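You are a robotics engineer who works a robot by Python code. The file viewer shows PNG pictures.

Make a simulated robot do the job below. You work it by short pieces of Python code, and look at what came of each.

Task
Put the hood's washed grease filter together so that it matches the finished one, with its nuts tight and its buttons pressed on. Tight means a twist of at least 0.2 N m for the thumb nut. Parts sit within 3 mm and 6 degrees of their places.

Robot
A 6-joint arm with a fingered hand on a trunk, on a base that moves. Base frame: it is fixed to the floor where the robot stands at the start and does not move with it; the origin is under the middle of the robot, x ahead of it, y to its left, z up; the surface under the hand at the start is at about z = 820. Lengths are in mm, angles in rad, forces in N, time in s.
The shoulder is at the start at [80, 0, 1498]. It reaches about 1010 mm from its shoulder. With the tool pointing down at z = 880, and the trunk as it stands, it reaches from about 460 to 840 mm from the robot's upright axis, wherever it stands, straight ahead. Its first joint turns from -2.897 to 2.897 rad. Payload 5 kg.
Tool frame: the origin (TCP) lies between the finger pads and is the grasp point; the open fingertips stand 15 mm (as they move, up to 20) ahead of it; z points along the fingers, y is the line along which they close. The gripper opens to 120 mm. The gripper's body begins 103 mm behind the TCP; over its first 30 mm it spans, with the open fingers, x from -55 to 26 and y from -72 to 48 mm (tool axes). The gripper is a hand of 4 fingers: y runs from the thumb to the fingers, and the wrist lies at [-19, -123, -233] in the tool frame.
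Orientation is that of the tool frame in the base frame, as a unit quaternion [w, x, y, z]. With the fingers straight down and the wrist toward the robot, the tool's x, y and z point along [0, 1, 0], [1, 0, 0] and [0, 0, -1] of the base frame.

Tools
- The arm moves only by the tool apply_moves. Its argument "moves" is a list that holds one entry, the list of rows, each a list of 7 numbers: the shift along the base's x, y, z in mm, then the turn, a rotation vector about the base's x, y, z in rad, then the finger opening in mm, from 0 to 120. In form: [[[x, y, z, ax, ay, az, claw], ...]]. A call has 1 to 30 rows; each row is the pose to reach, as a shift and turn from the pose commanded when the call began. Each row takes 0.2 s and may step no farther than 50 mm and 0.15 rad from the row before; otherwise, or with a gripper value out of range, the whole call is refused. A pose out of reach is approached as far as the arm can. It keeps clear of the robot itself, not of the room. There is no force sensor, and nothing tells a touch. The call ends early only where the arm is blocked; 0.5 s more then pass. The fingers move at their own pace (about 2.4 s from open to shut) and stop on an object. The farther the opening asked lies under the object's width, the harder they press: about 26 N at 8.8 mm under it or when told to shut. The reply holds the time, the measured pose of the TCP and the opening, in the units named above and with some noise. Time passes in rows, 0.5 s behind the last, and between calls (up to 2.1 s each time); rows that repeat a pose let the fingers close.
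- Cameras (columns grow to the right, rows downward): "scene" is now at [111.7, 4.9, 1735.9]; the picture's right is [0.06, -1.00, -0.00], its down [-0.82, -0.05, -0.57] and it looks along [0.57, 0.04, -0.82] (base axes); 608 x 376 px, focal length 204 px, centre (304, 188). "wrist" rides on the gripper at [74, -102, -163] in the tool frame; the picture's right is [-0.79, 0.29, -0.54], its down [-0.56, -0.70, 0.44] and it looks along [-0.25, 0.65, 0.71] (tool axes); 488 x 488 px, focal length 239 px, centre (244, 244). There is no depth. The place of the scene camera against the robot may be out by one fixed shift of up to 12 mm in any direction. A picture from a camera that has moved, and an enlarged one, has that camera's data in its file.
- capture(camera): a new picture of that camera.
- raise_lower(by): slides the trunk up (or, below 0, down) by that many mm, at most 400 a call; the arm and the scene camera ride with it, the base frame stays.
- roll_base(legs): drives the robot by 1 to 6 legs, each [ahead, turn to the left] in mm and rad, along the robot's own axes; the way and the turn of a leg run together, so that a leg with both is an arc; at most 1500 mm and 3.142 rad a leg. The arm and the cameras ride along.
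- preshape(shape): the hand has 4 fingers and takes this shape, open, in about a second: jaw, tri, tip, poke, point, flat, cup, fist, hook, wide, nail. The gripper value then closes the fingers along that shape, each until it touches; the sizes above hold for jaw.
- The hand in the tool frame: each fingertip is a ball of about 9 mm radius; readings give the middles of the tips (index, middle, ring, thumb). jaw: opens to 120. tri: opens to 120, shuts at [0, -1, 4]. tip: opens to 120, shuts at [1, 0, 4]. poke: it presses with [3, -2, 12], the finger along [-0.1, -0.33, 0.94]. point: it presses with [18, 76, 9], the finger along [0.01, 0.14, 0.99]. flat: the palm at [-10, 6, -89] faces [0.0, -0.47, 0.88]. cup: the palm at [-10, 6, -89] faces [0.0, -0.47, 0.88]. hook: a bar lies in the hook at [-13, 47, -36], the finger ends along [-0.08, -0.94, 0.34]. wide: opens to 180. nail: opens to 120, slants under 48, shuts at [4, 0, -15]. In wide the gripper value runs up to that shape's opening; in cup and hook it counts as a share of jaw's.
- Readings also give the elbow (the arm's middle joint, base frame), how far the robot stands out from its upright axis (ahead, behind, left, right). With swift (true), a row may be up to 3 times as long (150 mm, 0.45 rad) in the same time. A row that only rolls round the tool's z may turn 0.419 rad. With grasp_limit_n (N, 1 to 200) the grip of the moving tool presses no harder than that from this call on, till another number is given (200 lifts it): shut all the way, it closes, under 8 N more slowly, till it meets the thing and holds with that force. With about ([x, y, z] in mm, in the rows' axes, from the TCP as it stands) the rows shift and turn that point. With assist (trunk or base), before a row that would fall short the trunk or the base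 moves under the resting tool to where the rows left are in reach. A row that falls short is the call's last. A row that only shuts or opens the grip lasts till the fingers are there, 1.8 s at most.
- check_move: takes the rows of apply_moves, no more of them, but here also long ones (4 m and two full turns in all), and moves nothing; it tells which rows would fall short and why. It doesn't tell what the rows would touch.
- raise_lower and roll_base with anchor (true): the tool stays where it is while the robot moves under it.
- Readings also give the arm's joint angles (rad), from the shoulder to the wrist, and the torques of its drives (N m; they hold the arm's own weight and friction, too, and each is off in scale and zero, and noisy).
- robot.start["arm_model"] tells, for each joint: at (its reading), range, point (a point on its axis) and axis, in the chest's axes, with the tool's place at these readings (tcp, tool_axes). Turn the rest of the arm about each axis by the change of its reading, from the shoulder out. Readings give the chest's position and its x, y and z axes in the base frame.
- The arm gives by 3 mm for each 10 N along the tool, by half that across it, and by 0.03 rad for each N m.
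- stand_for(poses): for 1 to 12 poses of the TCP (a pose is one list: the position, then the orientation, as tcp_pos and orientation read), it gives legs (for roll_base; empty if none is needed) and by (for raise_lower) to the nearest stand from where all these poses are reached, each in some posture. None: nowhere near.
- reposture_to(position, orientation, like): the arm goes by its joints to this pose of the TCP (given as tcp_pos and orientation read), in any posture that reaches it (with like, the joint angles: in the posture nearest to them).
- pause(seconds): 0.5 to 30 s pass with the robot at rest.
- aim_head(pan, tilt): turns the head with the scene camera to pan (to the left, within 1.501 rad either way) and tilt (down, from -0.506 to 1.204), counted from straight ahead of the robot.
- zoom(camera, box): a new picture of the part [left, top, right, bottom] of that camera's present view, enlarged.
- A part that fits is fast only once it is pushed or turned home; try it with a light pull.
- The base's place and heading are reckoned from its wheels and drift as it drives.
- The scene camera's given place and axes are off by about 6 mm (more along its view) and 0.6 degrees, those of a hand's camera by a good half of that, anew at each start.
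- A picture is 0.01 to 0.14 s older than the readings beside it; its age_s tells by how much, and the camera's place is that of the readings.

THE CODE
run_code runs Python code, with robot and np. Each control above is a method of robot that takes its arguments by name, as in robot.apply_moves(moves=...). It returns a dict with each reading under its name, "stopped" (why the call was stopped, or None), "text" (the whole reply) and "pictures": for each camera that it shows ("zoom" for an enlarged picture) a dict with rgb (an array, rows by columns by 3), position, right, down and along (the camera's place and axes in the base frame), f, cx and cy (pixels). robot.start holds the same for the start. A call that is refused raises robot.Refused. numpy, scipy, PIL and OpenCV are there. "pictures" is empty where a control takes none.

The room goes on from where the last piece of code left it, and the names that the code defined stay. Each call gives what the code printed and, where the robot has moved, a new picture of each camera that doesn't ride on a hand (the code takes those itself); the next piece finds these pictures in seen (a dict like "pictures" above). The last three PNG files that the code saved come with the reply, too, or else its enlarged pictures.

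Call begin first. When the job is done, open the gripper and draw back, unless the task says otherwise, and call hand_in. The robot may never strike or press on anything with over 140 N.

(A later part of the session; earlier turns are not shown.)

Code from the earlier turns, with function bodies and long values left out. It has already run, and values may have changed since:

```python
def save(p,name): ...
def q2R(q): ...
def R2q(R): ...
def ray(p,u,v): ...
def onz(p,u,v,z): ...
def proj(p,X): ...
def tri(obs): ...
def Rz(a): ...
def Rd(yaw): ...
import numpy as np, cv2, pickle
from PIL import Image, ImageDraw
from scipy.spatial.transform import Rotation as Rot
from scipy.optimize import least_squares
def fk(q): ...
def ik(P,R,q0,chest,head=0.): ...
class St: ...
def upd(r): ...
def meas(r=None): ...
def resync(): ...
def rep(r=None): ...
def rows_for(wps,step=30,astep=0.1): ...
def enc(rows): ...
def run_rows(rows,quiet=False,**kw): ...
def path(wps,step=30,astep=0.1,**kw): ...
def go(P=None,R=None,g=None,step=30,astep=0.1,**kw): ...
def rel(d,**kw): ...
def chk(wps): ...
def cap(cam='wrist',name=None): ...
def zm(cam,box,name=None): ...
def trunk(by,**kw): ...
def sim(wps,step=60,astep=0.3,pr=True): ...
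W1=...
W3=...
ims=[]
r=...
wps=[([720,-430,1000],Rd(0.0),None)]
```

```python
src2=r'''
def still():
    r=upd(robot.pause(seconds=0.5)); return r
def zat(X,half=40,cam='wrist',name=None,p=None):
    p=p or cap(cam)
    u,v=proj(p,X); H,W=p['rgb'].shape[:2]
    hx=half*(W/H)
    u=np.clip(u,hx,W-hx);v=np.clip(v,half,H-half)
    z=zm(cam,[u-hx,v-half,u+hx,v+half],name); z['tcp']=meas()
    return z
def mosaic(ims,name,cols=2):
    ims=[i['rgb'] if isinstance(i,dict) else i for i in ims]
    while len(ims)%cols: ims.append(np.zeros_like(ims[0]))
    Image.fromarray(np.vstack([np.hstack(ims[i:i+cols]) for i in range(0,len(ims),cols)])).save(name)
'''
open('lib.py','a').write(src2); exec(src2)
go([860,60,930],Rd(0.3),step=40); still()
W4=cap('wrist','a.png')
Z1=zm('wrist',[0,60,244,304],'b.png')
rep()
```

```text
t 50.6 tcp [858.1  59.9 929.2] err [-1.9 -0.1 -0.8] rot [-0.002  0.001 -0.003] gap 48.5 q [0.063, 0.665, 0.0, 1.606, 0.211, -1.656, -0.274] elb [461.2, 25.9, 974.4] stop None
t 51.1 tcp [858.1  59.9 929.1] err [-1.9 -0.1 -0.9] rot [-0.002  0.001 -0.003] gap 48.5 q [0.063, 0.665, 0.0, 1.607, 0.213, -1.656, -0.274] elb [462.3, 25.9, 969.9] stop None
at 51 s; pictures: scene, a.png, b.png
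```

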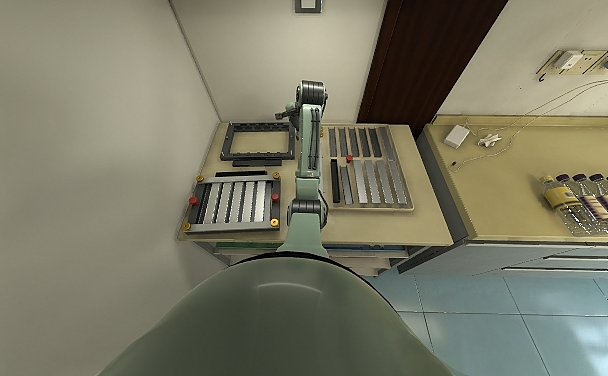

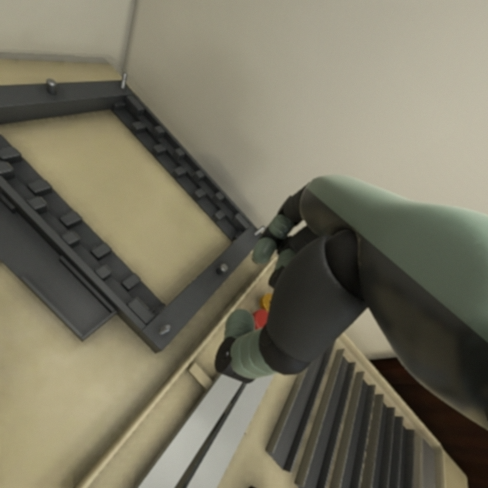

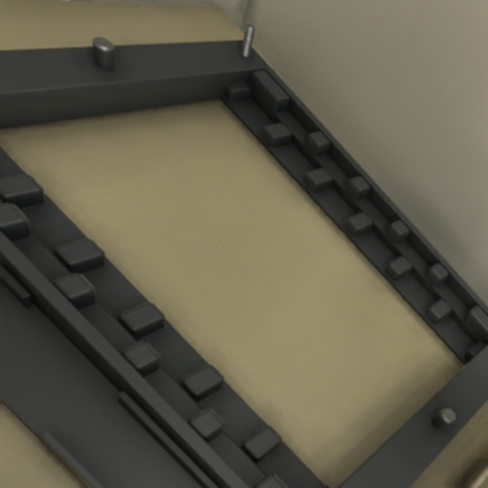

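```python
path([([860,40,980],Rd(0.2),None),([720,-430,980],Rd(0.0),None)],step=40); still()
S2=cap('scene')
ST=zm('scene',[290,115,425,215],'a.png')
SF=zm('scene',[212,115,304,172],'b.png')
SG=zm('scene',[178,165,294,237],'c.png')
W5=cap('wrist')
```

```text
t 54.7 tcp [ 721.4 -428.3  980.9] err [1.4 1.7 0.9] rot [0.004 0.001 0.003] gap 48.5 q [0.867, 0.906, 0.0, 1.281, 0.485, -1.719, -0.679] elb [401.8, -222.3, 1047.9] stop None
at 55 s; pictures: scene, a.png, b.png, c.png
```

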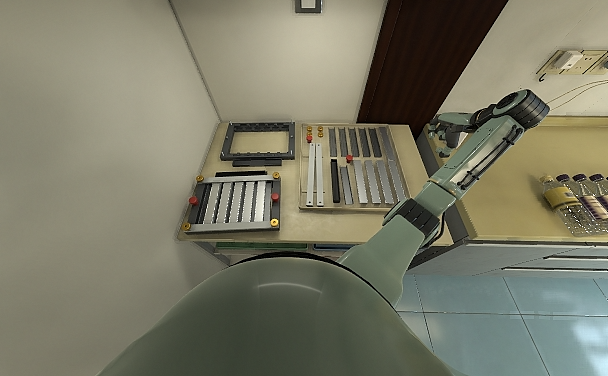

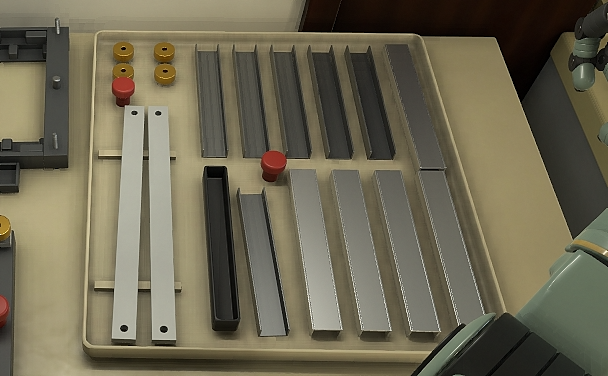

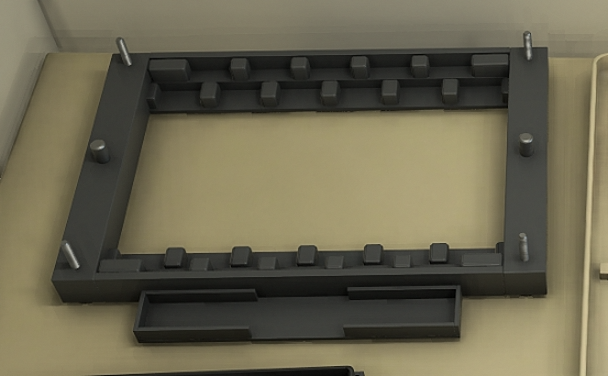

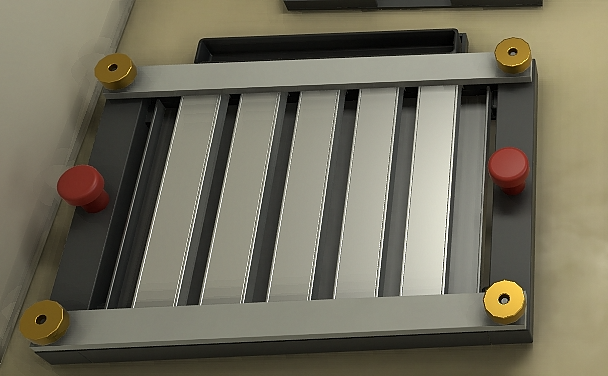

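```python
F={}
for n,(u,v,z) in dict(h1=(134,112.5,832),h2=(158,113,832),h3=(124,328,832),h4=(163.5,329,832),n1=(123,47,832),n2=(164,48,832),n3=(123,68,832),n4=(165,69,832),b1=(123,85,850),b2=(274,159,850)).items():
    F[n]=onz(ST,u,v,z); print(n,F[n])
views=[([760,-150,960],0.0),([780,-120,930],0.9),([740,-60,980],-0.5),([880,-80,930],0.2),([700,-150,930],1.4)]
wps=[(P,Rd(y),None) for P,y in views]
print(chk(wps)); sim(wps,150,0.5)
```

```text
h1 [877.085   2.367 832.   ]
h2 [876.194 -26.661 832.   ]
h3 [580.156  19.531 832.   ]
h4 [578.939 -19.952 832.   ]
n1 [993.753  13.784 832.   ]
n2 [991.747 -39.16  832.   ]
n3 [954.662  14.422 832.   ]
n4 [952.736 -38.657 832.   ]
b1 [905.137  15.63  850.   ]
b2 [ 786.766 -152.691  850.   ]
would fall short: row 13, 14 (row 13: joint 5 at its end (1 is at the shoulder); short by 4.0 mm and 0.017 rad; the last pose is in reach with the trunk moved by 150.0 mm; with assist the robot looks for a place from which the rows are in reach)
fingertips at the last pose, as now bent (base frame): [[702.0, -117.0, 945.0], [710.0, -156.0, 986.0], [730.0, -163.0, 996.0], [691.0, -183.0, 946.0]]
[ 740. -290.  970.] [ 0.68  0.71  0.    1.66  0.4  -1.82 -0.47] 0.0 elb [ 411. -143.  986.] wr [ 617. -309. 1203.]
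[ 760. -150.  960.] [ 0.44  0.59  0.    1.87  0.27 -1.85 -0.28] 0.0 elb [416. -67. 953.] wr [ 637. -169. 1193.]
[ 770. -135.  945.] [ 0.47  0.64  0.    1.7   0.53 -1.87 -0.64] 0.0 elb [427. -84. 968.] wr [ 668. -206. 1178.]
[ 780. -120.  930.] [ 0.47  0.74  0.    1.46  0.69 -1.95 -1.02] 0.0 elb [452. -95. 996.] wr [ 719. -228. 1163.]
[ 767. -100.  947.] [ 0.41  0.61  0.    1.78  0.49 -1.88 -0.57] 0.0 elb [424. -65. 959.] wr [ 663. -169. 1180.]
[753. -80. 963.] [ 0.3   0.54  0.    1.99  0.17 -1.9  -0.16] 0.0 elb [413. -29. 940.] wr [ 630.  -95. 1196.]
[740. -60. 980.] [ 0.14  0.53  0.    2.08 -0.24 -1.99  0.2 ] 0.0 elb [419.   9. 939.] wr [ 623.  -18. 1213.]
[810. -70. 955.] [ 0.22  0.61  0.    1.82  0.04 -1.78 -0.05] 0.0 elb [439. -16. 958.] wr [ 686.  -71. 1188.]
[880. -80. 930.] [ 0.28  0.75  0.    1.44  0.28 -1.6  -0.38] 0.0 elb [475. -42. 998.] wr [ 763. -123. 1163.]
[ 820. -103.  930.] [ 0.4   0.72  0.    1.49  0.54 -1.79 -0.76] 0.0 elb [457. -74. 991.] wr [ 730. -189. 1163.]
[ 760. -127.  930.] [ 0.49  0.73  0.    1.46  0.73 -2.01 -1.11] 3.0 elb [ 447. -100.  994.] wr [ 710. -241. 1161.]
[ 700. -150.  930.] [ 0.55  0.72  0.    1.33  0.8  -2.01 -1.49] 85.8 elb [ 436. -113.  990.] wr [ 709. -279. 1113.]
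at 55 s; pictures: scene
```

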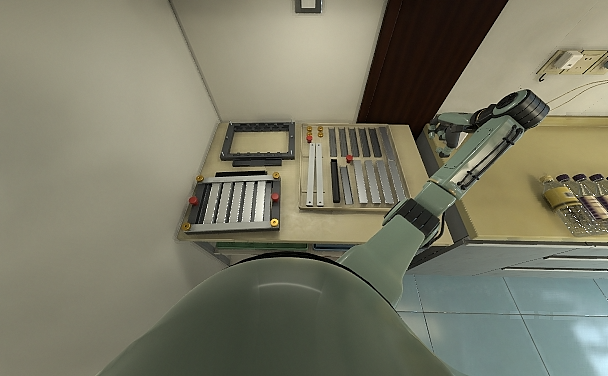

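```python
src3=r'''
def Ry(a): return Rot.from_rotvec([0,a,0]).as_matrix()
def Rx(a): return Rot.from_rotvec([a,0,0]).as_matrix()
def Rt(yaw,tilt): return Ry(-tilt)@Rd(yaw)
'''
open('lib.py','a').write(src3); exec(src3)
views=[([760,-150,960],Rt(0,0)),([800,-120,920],Rt(0.9,0.15)),([800,-60,950],Rt(-0.5,0)),([900,-90,910],Rt(0.2,0)),([860,-90,920],Rt(1.57,0.35)),([700,-110,900],Rt(0.7,0.1))]
wps=[(P,R,None) for P,R in views]
t=chk(wps);print(t); sim(wps,150,0.5)
CAL=[]
if t.startswith('every'):
  for i,(P,R) in enumerate(views):
    go(P,R,step=40,quiet=True); still(); p=cap(); p['tcp']=meas()
    d={'full':p}
    for n in ('h1','h2','h3','h4','n1','n2','n3','n4'):
        u,v=proj(p,F[n])
        if 15<u<473 and 15<v<473: d[n]=zat(F[n],40,p=p)
    CAL.append(d); print(i,list(d))
  mosaic([d['full'] for d in CAL],'a.png',3)
```

```text
every row is in reach
fingertips at the last pose, as now bent (base frame): [[721.0, -86.0, 917.0], [697.0, -122.0, 956.0], [708.0, -140.0, 967.0], [670.0, -130.0, 914.0]]
[ 740. -290.  970.] [ 0.68  0.71  0.    1.66  0.4  -1.82 -0.47] 0.0 elb [ 411. -143.  986.] wr [ 617. -309. 1203.]
[ 760. -150.  960.] [ 0.44  0.59  0.    1.87  0.27 -1.85 -0.28] 0.0 elb [416. -67. 953.] wr [ 637. -169. 1193.]
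[ 780. -135.  940.] [ 0.47  0.61  0.    1.72  0.53 -1.79 -0.67] 0.0 elb [418. -79. 959.] wr [ 661. -202. 1166.]
[ 800. -120.  920.] [ 0.48  0.68  0.    1.49  0.72 -1.81 -1.1 ] 0.0 elb [437. -90. 979.] wr [ 705. -228. 1141.]
[ 800. -100.  930.] [ 0.4   0.58  0.    1.73  0.48 -1.72 -0.63] 0.0 elb [418. -57. 952.] wr [ 673. -164. 1153.]
[800. -80. 940.] [ 0.27  0.54  0.    1.86  0.13 -1.72 -0.17] 0.0 elb [417. -22. 942.] wr [ 665.  -90. 1167.]
[800. -60. 950.] [ 0.12  0.58  0.    1.86 -0.23 -1.82  0.25] 0.0 elb [434.  11. 950.] wr [ 683.  -18. 1183.]
[850. -75. 930.] [ 0.21  0.64  0.    1.65  0.04 -1.65 -0.05] 0.0 elb [451. -17. 968.] wr [ 726.  -76. 1163.]
[900. -90. 910.] [ 0.28  0.78  0.    1.32  0.28 -1.51 -0.41] 0.0 elb [ 482.  -46. 1007.] wr [ 783. -133. 1143.]
[887. -90. 913.] [ 0.34  0.78  0.    1.3   0.51 -1.57 -0.89] 0.0 elb [ 477.  -63. 1008.] wr [ 775. -167. 1140.]
[873. -90. 917.] [ 0.38  0.82  0.    1.22  0.68 -1.69 -1.35] 0.0 elb [ 483.  -78. 1021.] wr [ 781. -196. 1141.]
[860. -90. 920.] [ 0.39  0.89  0.    1.1   0.76 -1.85 -1.81] 0.0 elb [ 496.  -88. 1044.] wr [ 798. -213. 1146.]
[ 780. -100.  910.] [ 0.46  0.64  0.    1.55  0.77 -1.88 -1.3 ] 0.0 elb [426. -80. 966.] wr [ 694. -213. 1133.]
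[ 700. -110.  900.] [ 0.54  0.44  0.    1.89  0.7  -1.9  -0.88] 0.0 elb [360. -65. 918.] wr [ 596. -204. 1124.]
0 ['full', 'h1', 'h2', 'n1', 'n2', 'n3', 'n4']
1 ['full', 'h1', 'h2', 'n1', 'n2', 'n3', 'n4']
2 ['full', 'h1', 'h2', 'n1', 'n2', 'n3', 'n4']
3 ['full', 'h1', 'h2', 'n1', 'n2', 'n3', 'n4']
4 ['full', 'h1', 'h2', 'n1', 'n2', 'n3', 'n4']
5 ['full', 'h1', 'h2', 'h3', 'h4', 'n1', 'n2', 'n3', 'n4']
at 74 s; pictures: scene, a.png
```

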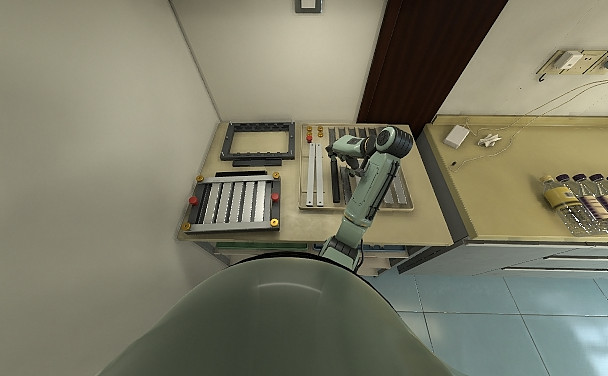

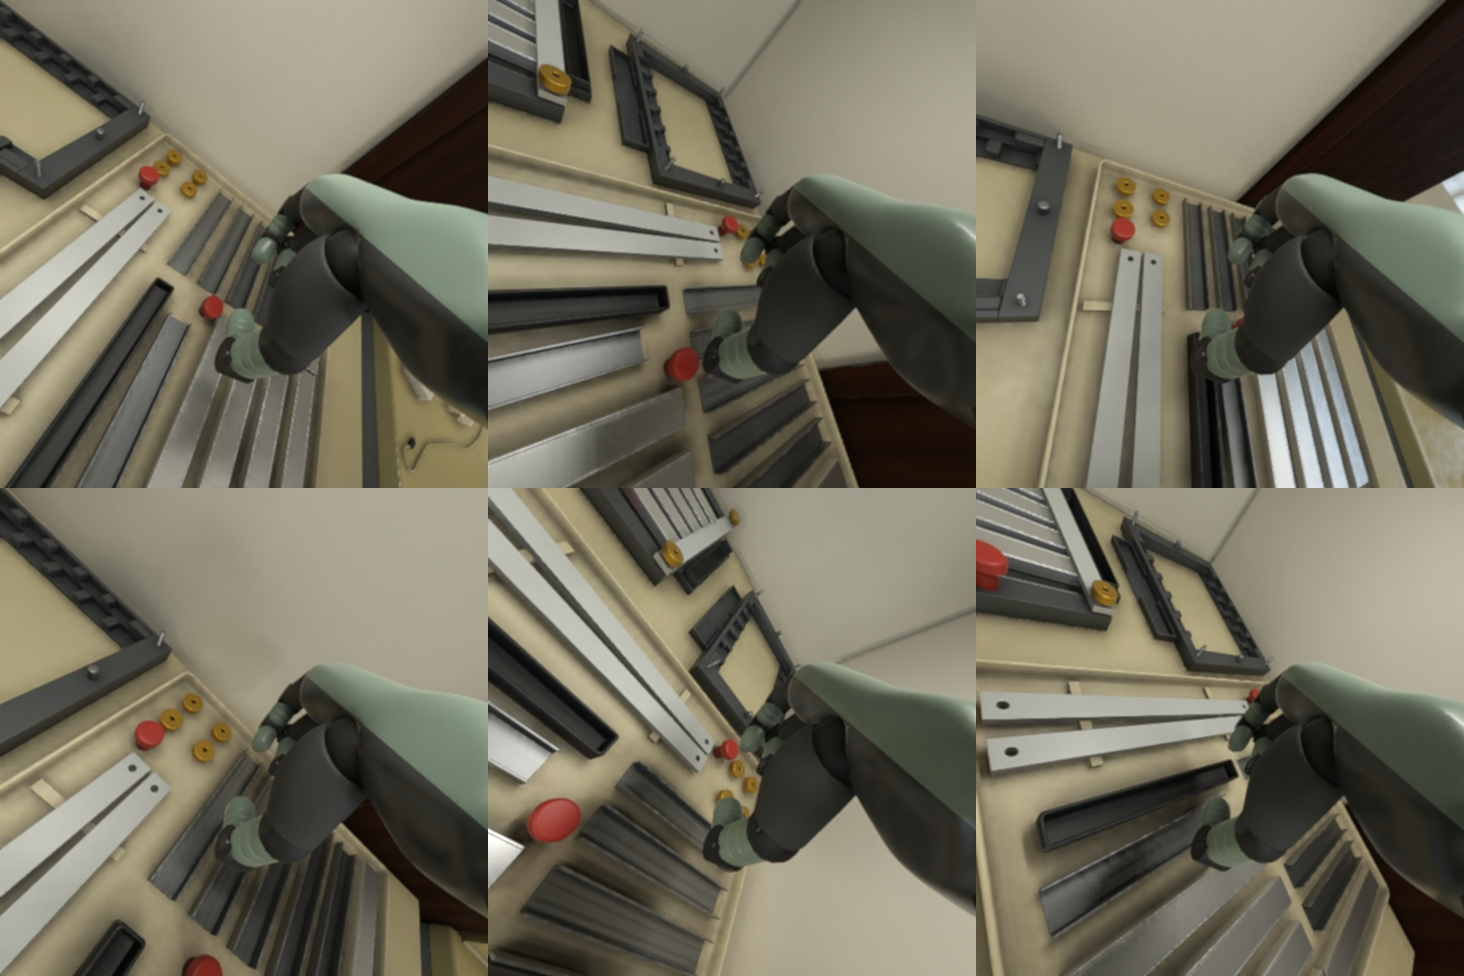

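```python
def find_holes(z):
    im=cv2.GaussianBlur(z['rgb'],(0,0),1.5).astype(float); g=im.mean(2)
    bg=cv2.morphologyEx(g.astype(np.uint8),cv2.MORPH_CLOSE,cv2.getStructuringElement(cv2.MORPH_ELLIPSE,(101,101))).astype(float)
    m=((g<0.66*bg)).astype(np.uint8)
    cs,_=cv2.findContours(m,cv2.RETR_EXTERNAL,cv2.CHAIN_APPROX_NONE)
    out=[]
    for c in cs:
        a=cv2.contourArea(c)
        if a<120 or a>8000: continue
        h=cv2.convexHull(c); ah=cv2.contourArea(h)
        e=cv2.fitEllipse(c)
        if a/ah<0.9 or min(e[1])/max(e[1])<0.3: continue
        M=cv2.moments(h); out.append((M['m10']/M['m00']+0.5,M['m01']/M['m00']+0.5,a))
    return out
tiles=[];OBS=[]
for i,d in enumerate(CAL):
    for n,z in d.items():
        if n=='full': continue
        hs=find_holes(z); pr=proj(z,F[n]); im=z['rgb'].copy()
        for h in hs: cv2.drawMarker(im,(int(h[0]),int(h[1])),(255,0,0),cv2.MARKER_CROSS,12,1)
        cv2.circle(im,(int(pr[0]),int(pr[1])),4,(0,0,255),-1)
        if hs:
            h=min(hs,key=lambda h:np.hypot(h[0]-pr[0],h[1]-pr[1]))
            if np.hypot(h[0]-pr[0],h[1]-pr[1])<60: OBS.append((i,n,z,h[0],h[1])); cv2.circle(im,(int(h[0]),int(h[1])),30,(0,255,0),1)
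        im=im[114:374,114:374].copy(); cv2.putText(im,f'{i}{n}',(5,20),0,0.7,(255,0,255),2); tiles.append(im)
mosaic(tiles,'a.png',6)
```

```text
at 74 s; pictures: a.png
```

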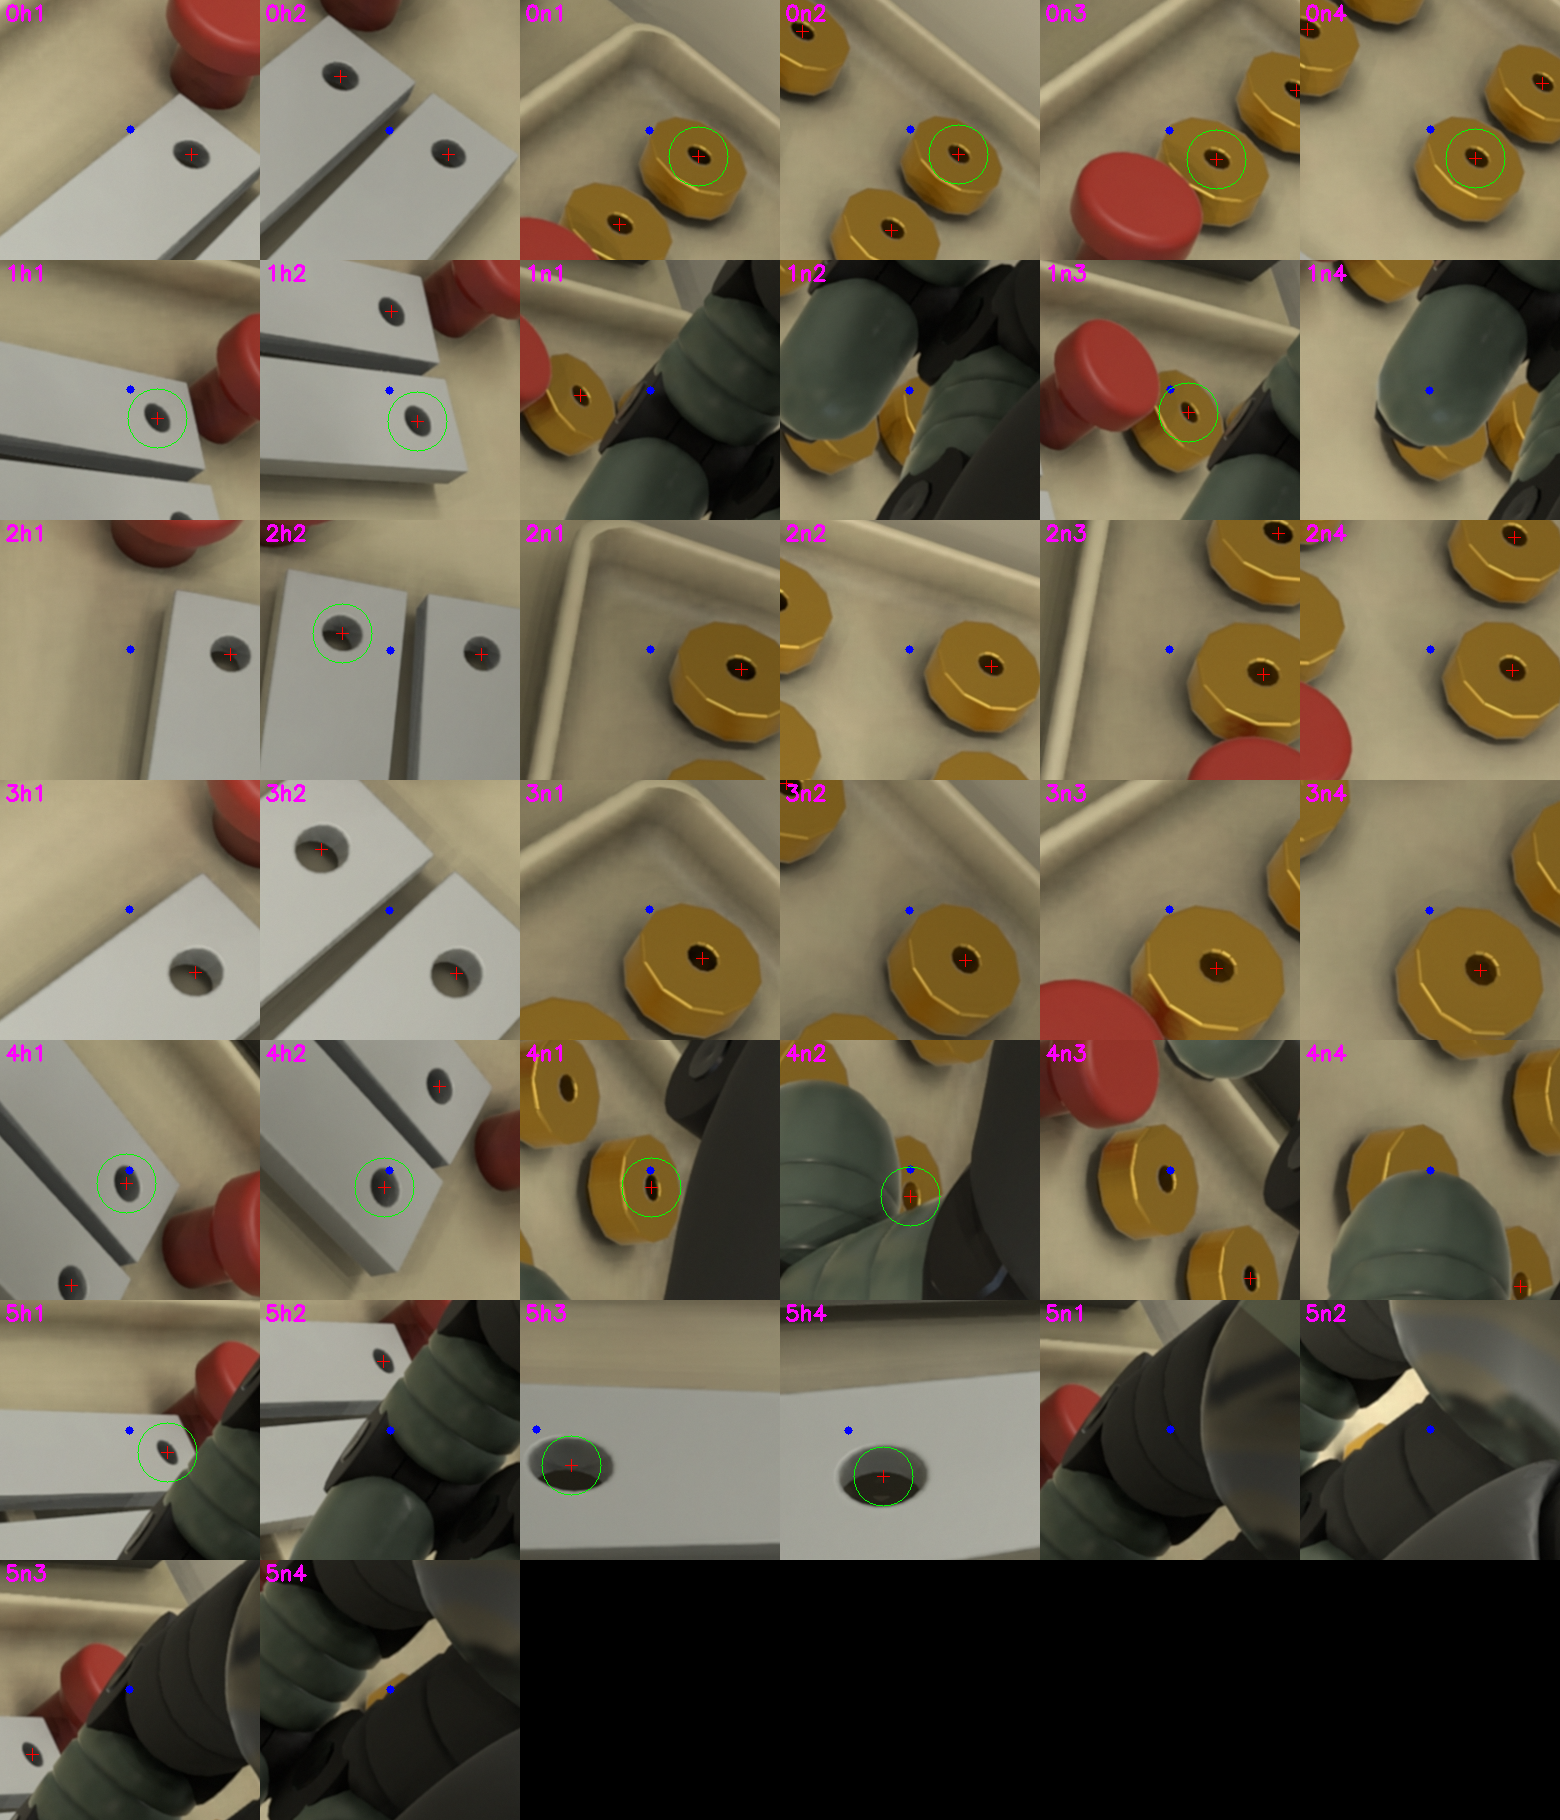

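```python
good={0:'h1 h2 n1 n2 n3 n4',1:'h1 h2 n3',2:'h1 h2 n1 n2 n3 n4',3:'h1 h2 n1 n2 n3 n4',4:'h1 h2 n1',5:'h1'}
off={0:(55,25),1:(28,28),2:(92,15),3:(60,57),4:(-3,15),5:(38,22)}
OBS=[]
for i,ns in good.items():
    for n in ns.split():
        z=CAL[i][n]; pr=proj(z,F[n])+off[i]
        h=min(find_holes(z),key=lambda h:np.hypot(h[0]-pr[0],h[1]-pr[1])); OBS.append((i,n,z,h[0],h[1]))
names=sorted(set(o[1] for o in OBS))
for n in names: print(n,tri([(o[2],o[3],o[4]) for o in OBS if o[1]==n]))
def corr(p,c):
    C=np.stack([p['right'],p['down'],p['along']],1); U,_,Vt=np.linalg.svd(C); C=U@Vt
    C2=C@Rot.from_rotvec(c[3:6]).as_matrix()
    q=dict(p); q['position']=p['position']+C@c[:3]; q['right'],q['down'],q['along']=C2.T
    if len(c)>6: q['f']=p['f']*(1+c[6])
    return q
def ba(OBS,names,X0,nf=7):
    def f(x):
        c=x[:nf];X=x[nf:].reshape(-1,3);res=[]
        for i,n,z,u,v in OBS:
            q=corr(z,c); P=X[names.index(n)]; dist=(P-q['position'])@q['along']
            res+=list((proj(q,P)-[u,v])*dist/q['f']/0.2)
        return np.r_[res,c[:3]/3,c[3:6]/0.006,c[6:]/0.003]
    s=least_squares(f,np.r_[np.zeros(nf),np.ravel(X0)],x_scale=np.r_[1,1,1,.003,.003,.003,[.003]*(nf-6),np.ones(3*len(names))])
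    cov=np.linalg.inv(s.jac.T@s.jac)
    return s,np.sqrt(np.diag(cov))
s,sd=ba(OBS,names,[F[n] for n in names])
print('c',s.x[:7].round(4).tolist(),'sd',sd[:7].round(4).tolist()); print(dict(zip(names,s.x[7:].reshape(-1,3).round(1).tolist())),sd[7:10])
for o,rr in zip(OBS,s.fun[:2*len(OBS)].reshape(-1,2)*0.2): print(o[0],o[1],rr.round(2),end='; ')
print(CAL[0]['h1']['position'],CAL[0]['h2']['position'],CAL[0]['full']['position'],CAL[0]['h1']['right'].tolist(),CAL[0]['h1']['f'])
```

```text
h1 (array([870.849, -12.937, 844.914]), [0.77, 0.09, 1.67, 0.79, 1.6, 1.4])
h2 (array([869.796, -41.162, 845.432]), [0.52, 0.4, 1.49, 0.53, 1.74])
n1 (array([980.919,  -3.179, 846.451]), [0.59, 1.23, 0.47, 1.61])
n2 (array([981.586, -54.785, 844.76 ]), [0.41, 0.66, 0.3])
n3 (array([942.796,  -1.996, 845.33 ]), [0.45, 0.65, 0.84, 0.12])
n4 (array([942.084, -53.601, 844.415]), [0.44, 0.71, 0.28])
c [-0.2131, 1.3392, 1.57, -0.0025, -0.0003, 0.0042, -0.0063] sd [0.6453, 0.5253, 1.0691, 0.0013, 0.0013, 0.001, 0.0023]
{'h1': [871.1, -13.8, 842.9], 'h2': [869.9, -42.0, 843.3], 'n1': [982.3, -4.0, 843.6], 'n2': [981.5, -55.8, 842.5], 'n3': [943.3, -2.7, 842.8], 'n4': [941.7, -54.4, 842.3]} [0.211 0.182 0.825]
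0 h1 [-0.12 -0.3 ]; 0 h2 [ 0.01 -0.41]; 0 n1 [-0.1  -0.31]; 0 n2 [ 0.09 -0.04]; 0 n3 [ 0.16 -0.14]; 0 n4 [ 0.12 -0.04]; 1 h1 [-0.43 -0.38]; 1 h2 [-0.28 -0.56]; 1 n3 [-0.44 -0.07]; 2 h1 [0.07 0.53]; 2 h2 [0.28 0.51]; 2 n1 [0.1  0.57]; 2 n2 [-0.12  0.43]; 2 n3 [0.07 0.33]; 2 n4 [-0.09  0.45]; 3 h1 [ 0.02 -0.31]; 3 h2 [ 0.13 -0.26]; 3 n1 [ 0.03 -0.36]; 3 n2 [ 0.22 -0.3 ]; 3 n3 [ 0.33 -0.38]; 3 n4 [ 0.17 -0.31]; 4 h1 [-0.49  0.67]; 4 h2 [-0.28  0.57]; 4 n1 [-0.04  0.29]; 5 h1 [ 0.6  -0.18]; [ 656.4  -77.5 1123.5] [ 656.4  -77.5 1123.5] [ 656.4  -77.5 1123.5] [0.2916, -0.7902, 0.5391] 1456.3
at 74 s; pictures: none, as the robot has not moved
```

```python
s6,sd6=ba(OBS,names,[F[n] for n in names],6)
print(s6.x[:6].round(4).tolist(),np.sqrt(np.mean((s6.fun[:50]*0.2)**2)),np.sqrt(np.mean((s.fun[:50]*0.2)**2)));print(s6.x[6:].reshape(-1,3).round(1))
CC=s6.x[:6].copy()
src4=r'''
def C(p): return corr(p,CC)
def tiles(n=3,box=(0,0,488,488)):
    out=[];l,t,r_,b=box;w=(r_-l)/n;h=(b-t)/n
    for i in range(n):
        for j in range(n):
            out.append(zm('wrist',[l+j*w,t+i*h,l+(j+1)*w,t+(i+1)*h]))
    return out
def ortho(ps,z,xr,yr,sc=3,name=None,grid=10,raw=False,gain=1.0,marks=()):
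    # image: up=+x, left=+y
    if isinstance(ps,dict): ps=[ps]
    H=int((xr[1]-xr[0])*sc);W=int((yr[1]-yr[0])*sc)
    X=xr[1]-(np.arange(H)+.5)/sc;Y=yr[1]-(np.arange(W)+.5)/sc
    G=np.stack([np.repeat(X[:,None],W,1),np.repeat(Y[None],H,0),np.full((H,W),float(z))],-1)
    out=np.zeros((H,W,3),np.uint8)
    for p in ps:
        q=p if raw else C(p); uv=proj(q,G); h,w=p['rgb'].shape[:2]
        m=(uv[...,0]>=0)&(uv[...,0]<=w)&(uv[...,1]>=0)&(uv[...,1]<=h)&((G-q['position'])@q['along']>0)
        im=cv2.remap(p['rgb'],(uv[...,0]-.5).astype(np.float32),(uv[...,1]-.5).astype(np.float32),cv2.INTER_LINEAR,borderMode=cv2.BORDER_REPLICATE)
        out[m]=im[m]
    if gain!=1: out=(255*(out/255.)**(1/gain)).astype(np.uint8)
    if grid:
        for x in np.arange(np.ceil(xr[0]/grid)*grid,xr[1],grid):
            r_=int((xr[1]-x)*sc)
            for y in np.arange(np.ceil(yr[0]/grid)*grid,yr[1],grid):
                c_=int((yr[1]-y)*sc); cv2.circle(out,(c_,r_),1,(0,255,255),-1)
            if x%(2*grid)==0: cv2.putText(out,'%d'%x,(0,r_+4),0,0.4,(255,0,255),1)
        for y in np.arange(np.ceil(yr[0]/grid)*grid,yr[1],grid):
            if y%(2*grid)==0: cv2.putText(out,'%d'%y,(int((yr[1]-y)*sc)-12,10),0,0.4,(255,0,255),1)
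    for m in marks:
        cv2.drawMarker(out,(int((yr[1]-m[1])*sc),int((xr[1]-m[0])*sc)),(255,0,0),cv2.MARKER_CROSS,14,1)
    if name: Image.fromarray(out).save(name)
    return out
'''
open('lib.py','a').write(src4); exec(src4)
views=[([800,-50,960],Rt(0.7,0.2)),([900,150,960],Rt(0.3,0.0)),([960,230,940],Rt(1.4,0.3)),([850,280,960],Rt(-0.3,0.0))]
wps=[(P,R,None) for P,R in views]
t=chk(wps);print(t); sim(wps,150,0.5)
```

```text
[0.227, 1.3597, -0.5075, -0.0021, -0.0013, 0.0038] 0.3388933427396273 0.32425526764711793
[[871.  -13.8 843.1]
 [869.8 -42.  843.5]
 [982.2  -3.9 843.9]
 [981.6 -55.8 842.5]
 [943.4  -2.7 842.9]
 [941.7 -54.5 842.3]]
every row is in reach
fingertips at the last pose, as now bent (base frame): [[881.0, 273.0, 975.0], [841.0, 270.0, 1016.0], [832.0, 251.0, 1026.0], [817.0, 292.0, 976.0]]
[800. -50. 960.] [ 0.36  0.6   0.    1.77  0.63 -1.77 -0.78] 0.0 elb [426. -50. 956.] wr [ 674. -144. 1172.]
[850.  50. 960.] [ 0.12  0.67  0.    1.68  0.36 -1.69 -0.47] 0.0 elb [460.   9. 973.] wr [ 729.  -24. 1183.]
[900. 150. 960.] [-0.08  0.8   0.    1.44  0.13 -1.6  -0.17] 0.0 elb [ 498.   70. 1013.] wr [ 788.   95. 1193.]
[920. 177. 953.] [-0.08  0.84  0.    1.31  0.3  -1.51 -0.53] 0.0 elb [ 508.   70. 1026.] wr [ 813.   94. 1180.]
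[940. 203. 947.] [-0.08  0.92  0.    1.11  0.47 -1.45 -0.93] 0.0 elb [ 527.   71. 1053.] wr [ 847.   97. 1170.]
[960. 230. 940.] [-0.09  1.06  0.    0.79  0.61 -1.4  -1.38] 0.0 elb [ 553.   76. 1105.] wr [ 890.  106. 1162.]
[932. 242. 945.] [-0.15  0.87  0.    1.2   0.39 -1.41 -0.83] 0.0 elb [ 513.   94. 1037.] wr [ 826.  142. 1165.]
[905. 255. 950.] [-0.24  0.78  0.    1.41  0.1  -1.44 -0.32] 0.0 elb [ 485.  118. 1007.] wr [ 776.  190. 1171.]
[878. 268. 955.] [-0.34  0.76  0.    1.49 -0.19 -1.56  0.14] 0.0 elb [470. 147. 999.] wr [ 742.  245. 1181.]
[850. 280. 960.] [-0.43  0.79  0.    1.47 -0.42 -1.73  0.56] 0.0 elb [ 466.  176. 1008.] wr [ 727.  298. 1193.]
at 74 s; pictures: scene
```

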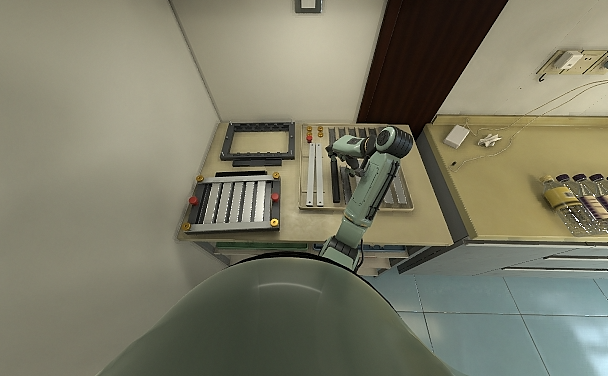

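```python
views[2]=([935,230,940],Rt(1.4,0.3))
FR=[]
for P,R in views:
    go(P,R,step=40,quiet=True); still(); p=cap(); FR.append([p]+tiles(4)[:12])
mosaic([f[0] for f in FR],'a.png',2)
mosaic([ortho(f,858,(730,1030),(50,420),2,gain=1.4) for f in FR],'b.png',2)
```

```text
at 86 s; pictures: scene, a.png, b.png
```

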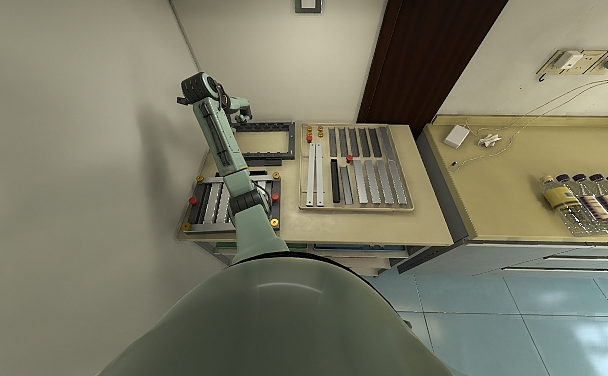

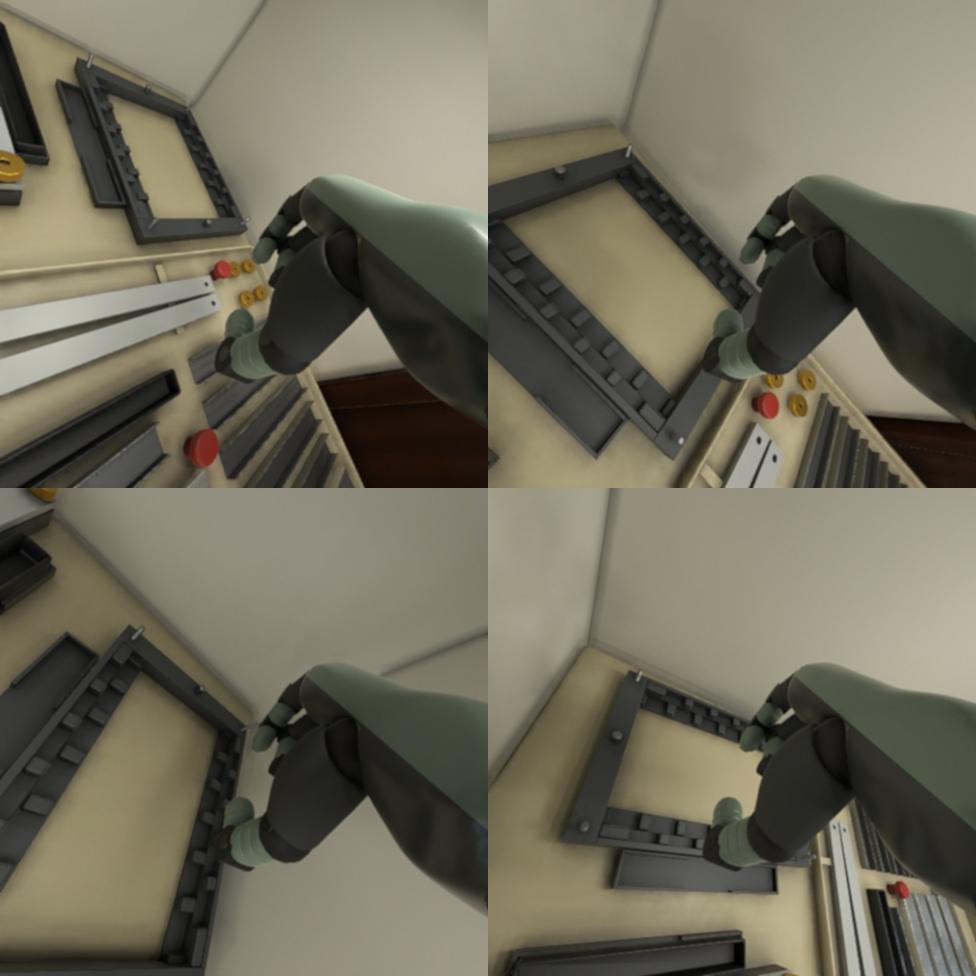

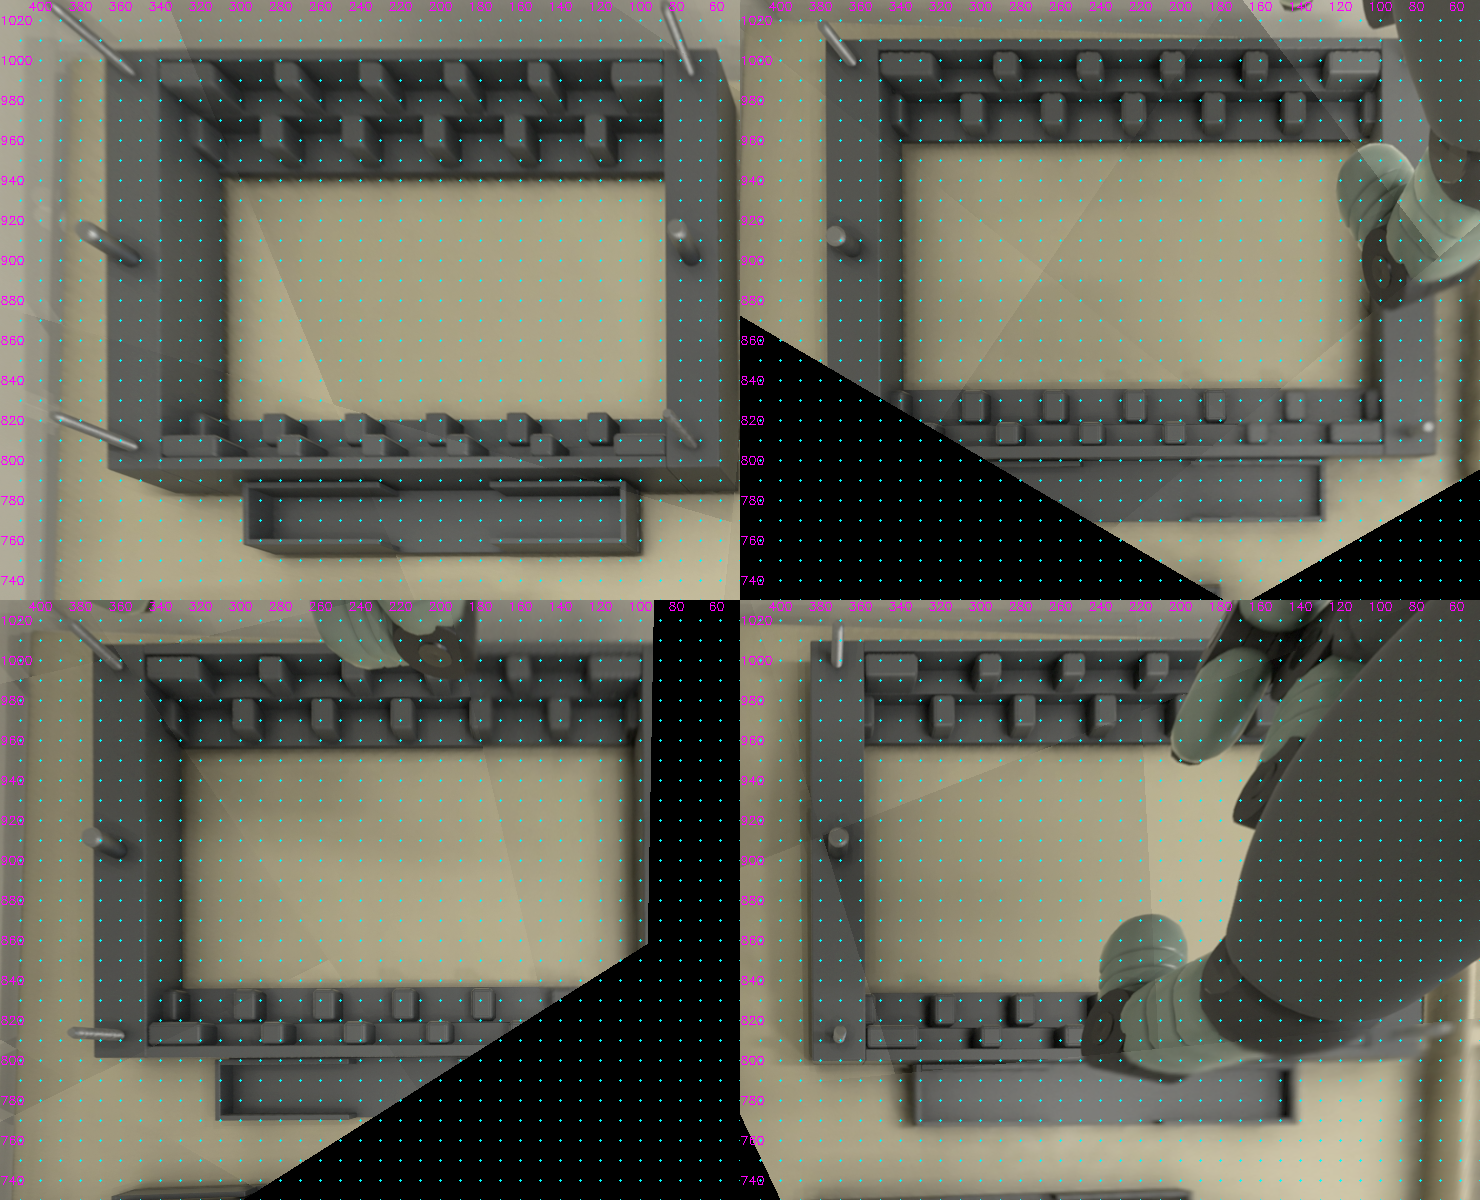

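```python
for f in FR: print(C(f[0])['position'])
ortho(FR[0],847,(750,1040),(50,410),4,'a.png',gain=1.6)
ortho(FR[1],847,(750,1040),(50,410),4,'b.png',gain=1.6)
ortho(FR[3],847,(750,1040),(50,410),4,'c.png',gain=1.6);
```

```text
[ 645.228  -60.709 1098.012]
[ 779.48   189.561 1122.487]
[ 800.102  141.061 1068.86 ]
[ 771.498  378.878 1123.786]
at 86 s; pictures: a.png, b.png, c.png
```

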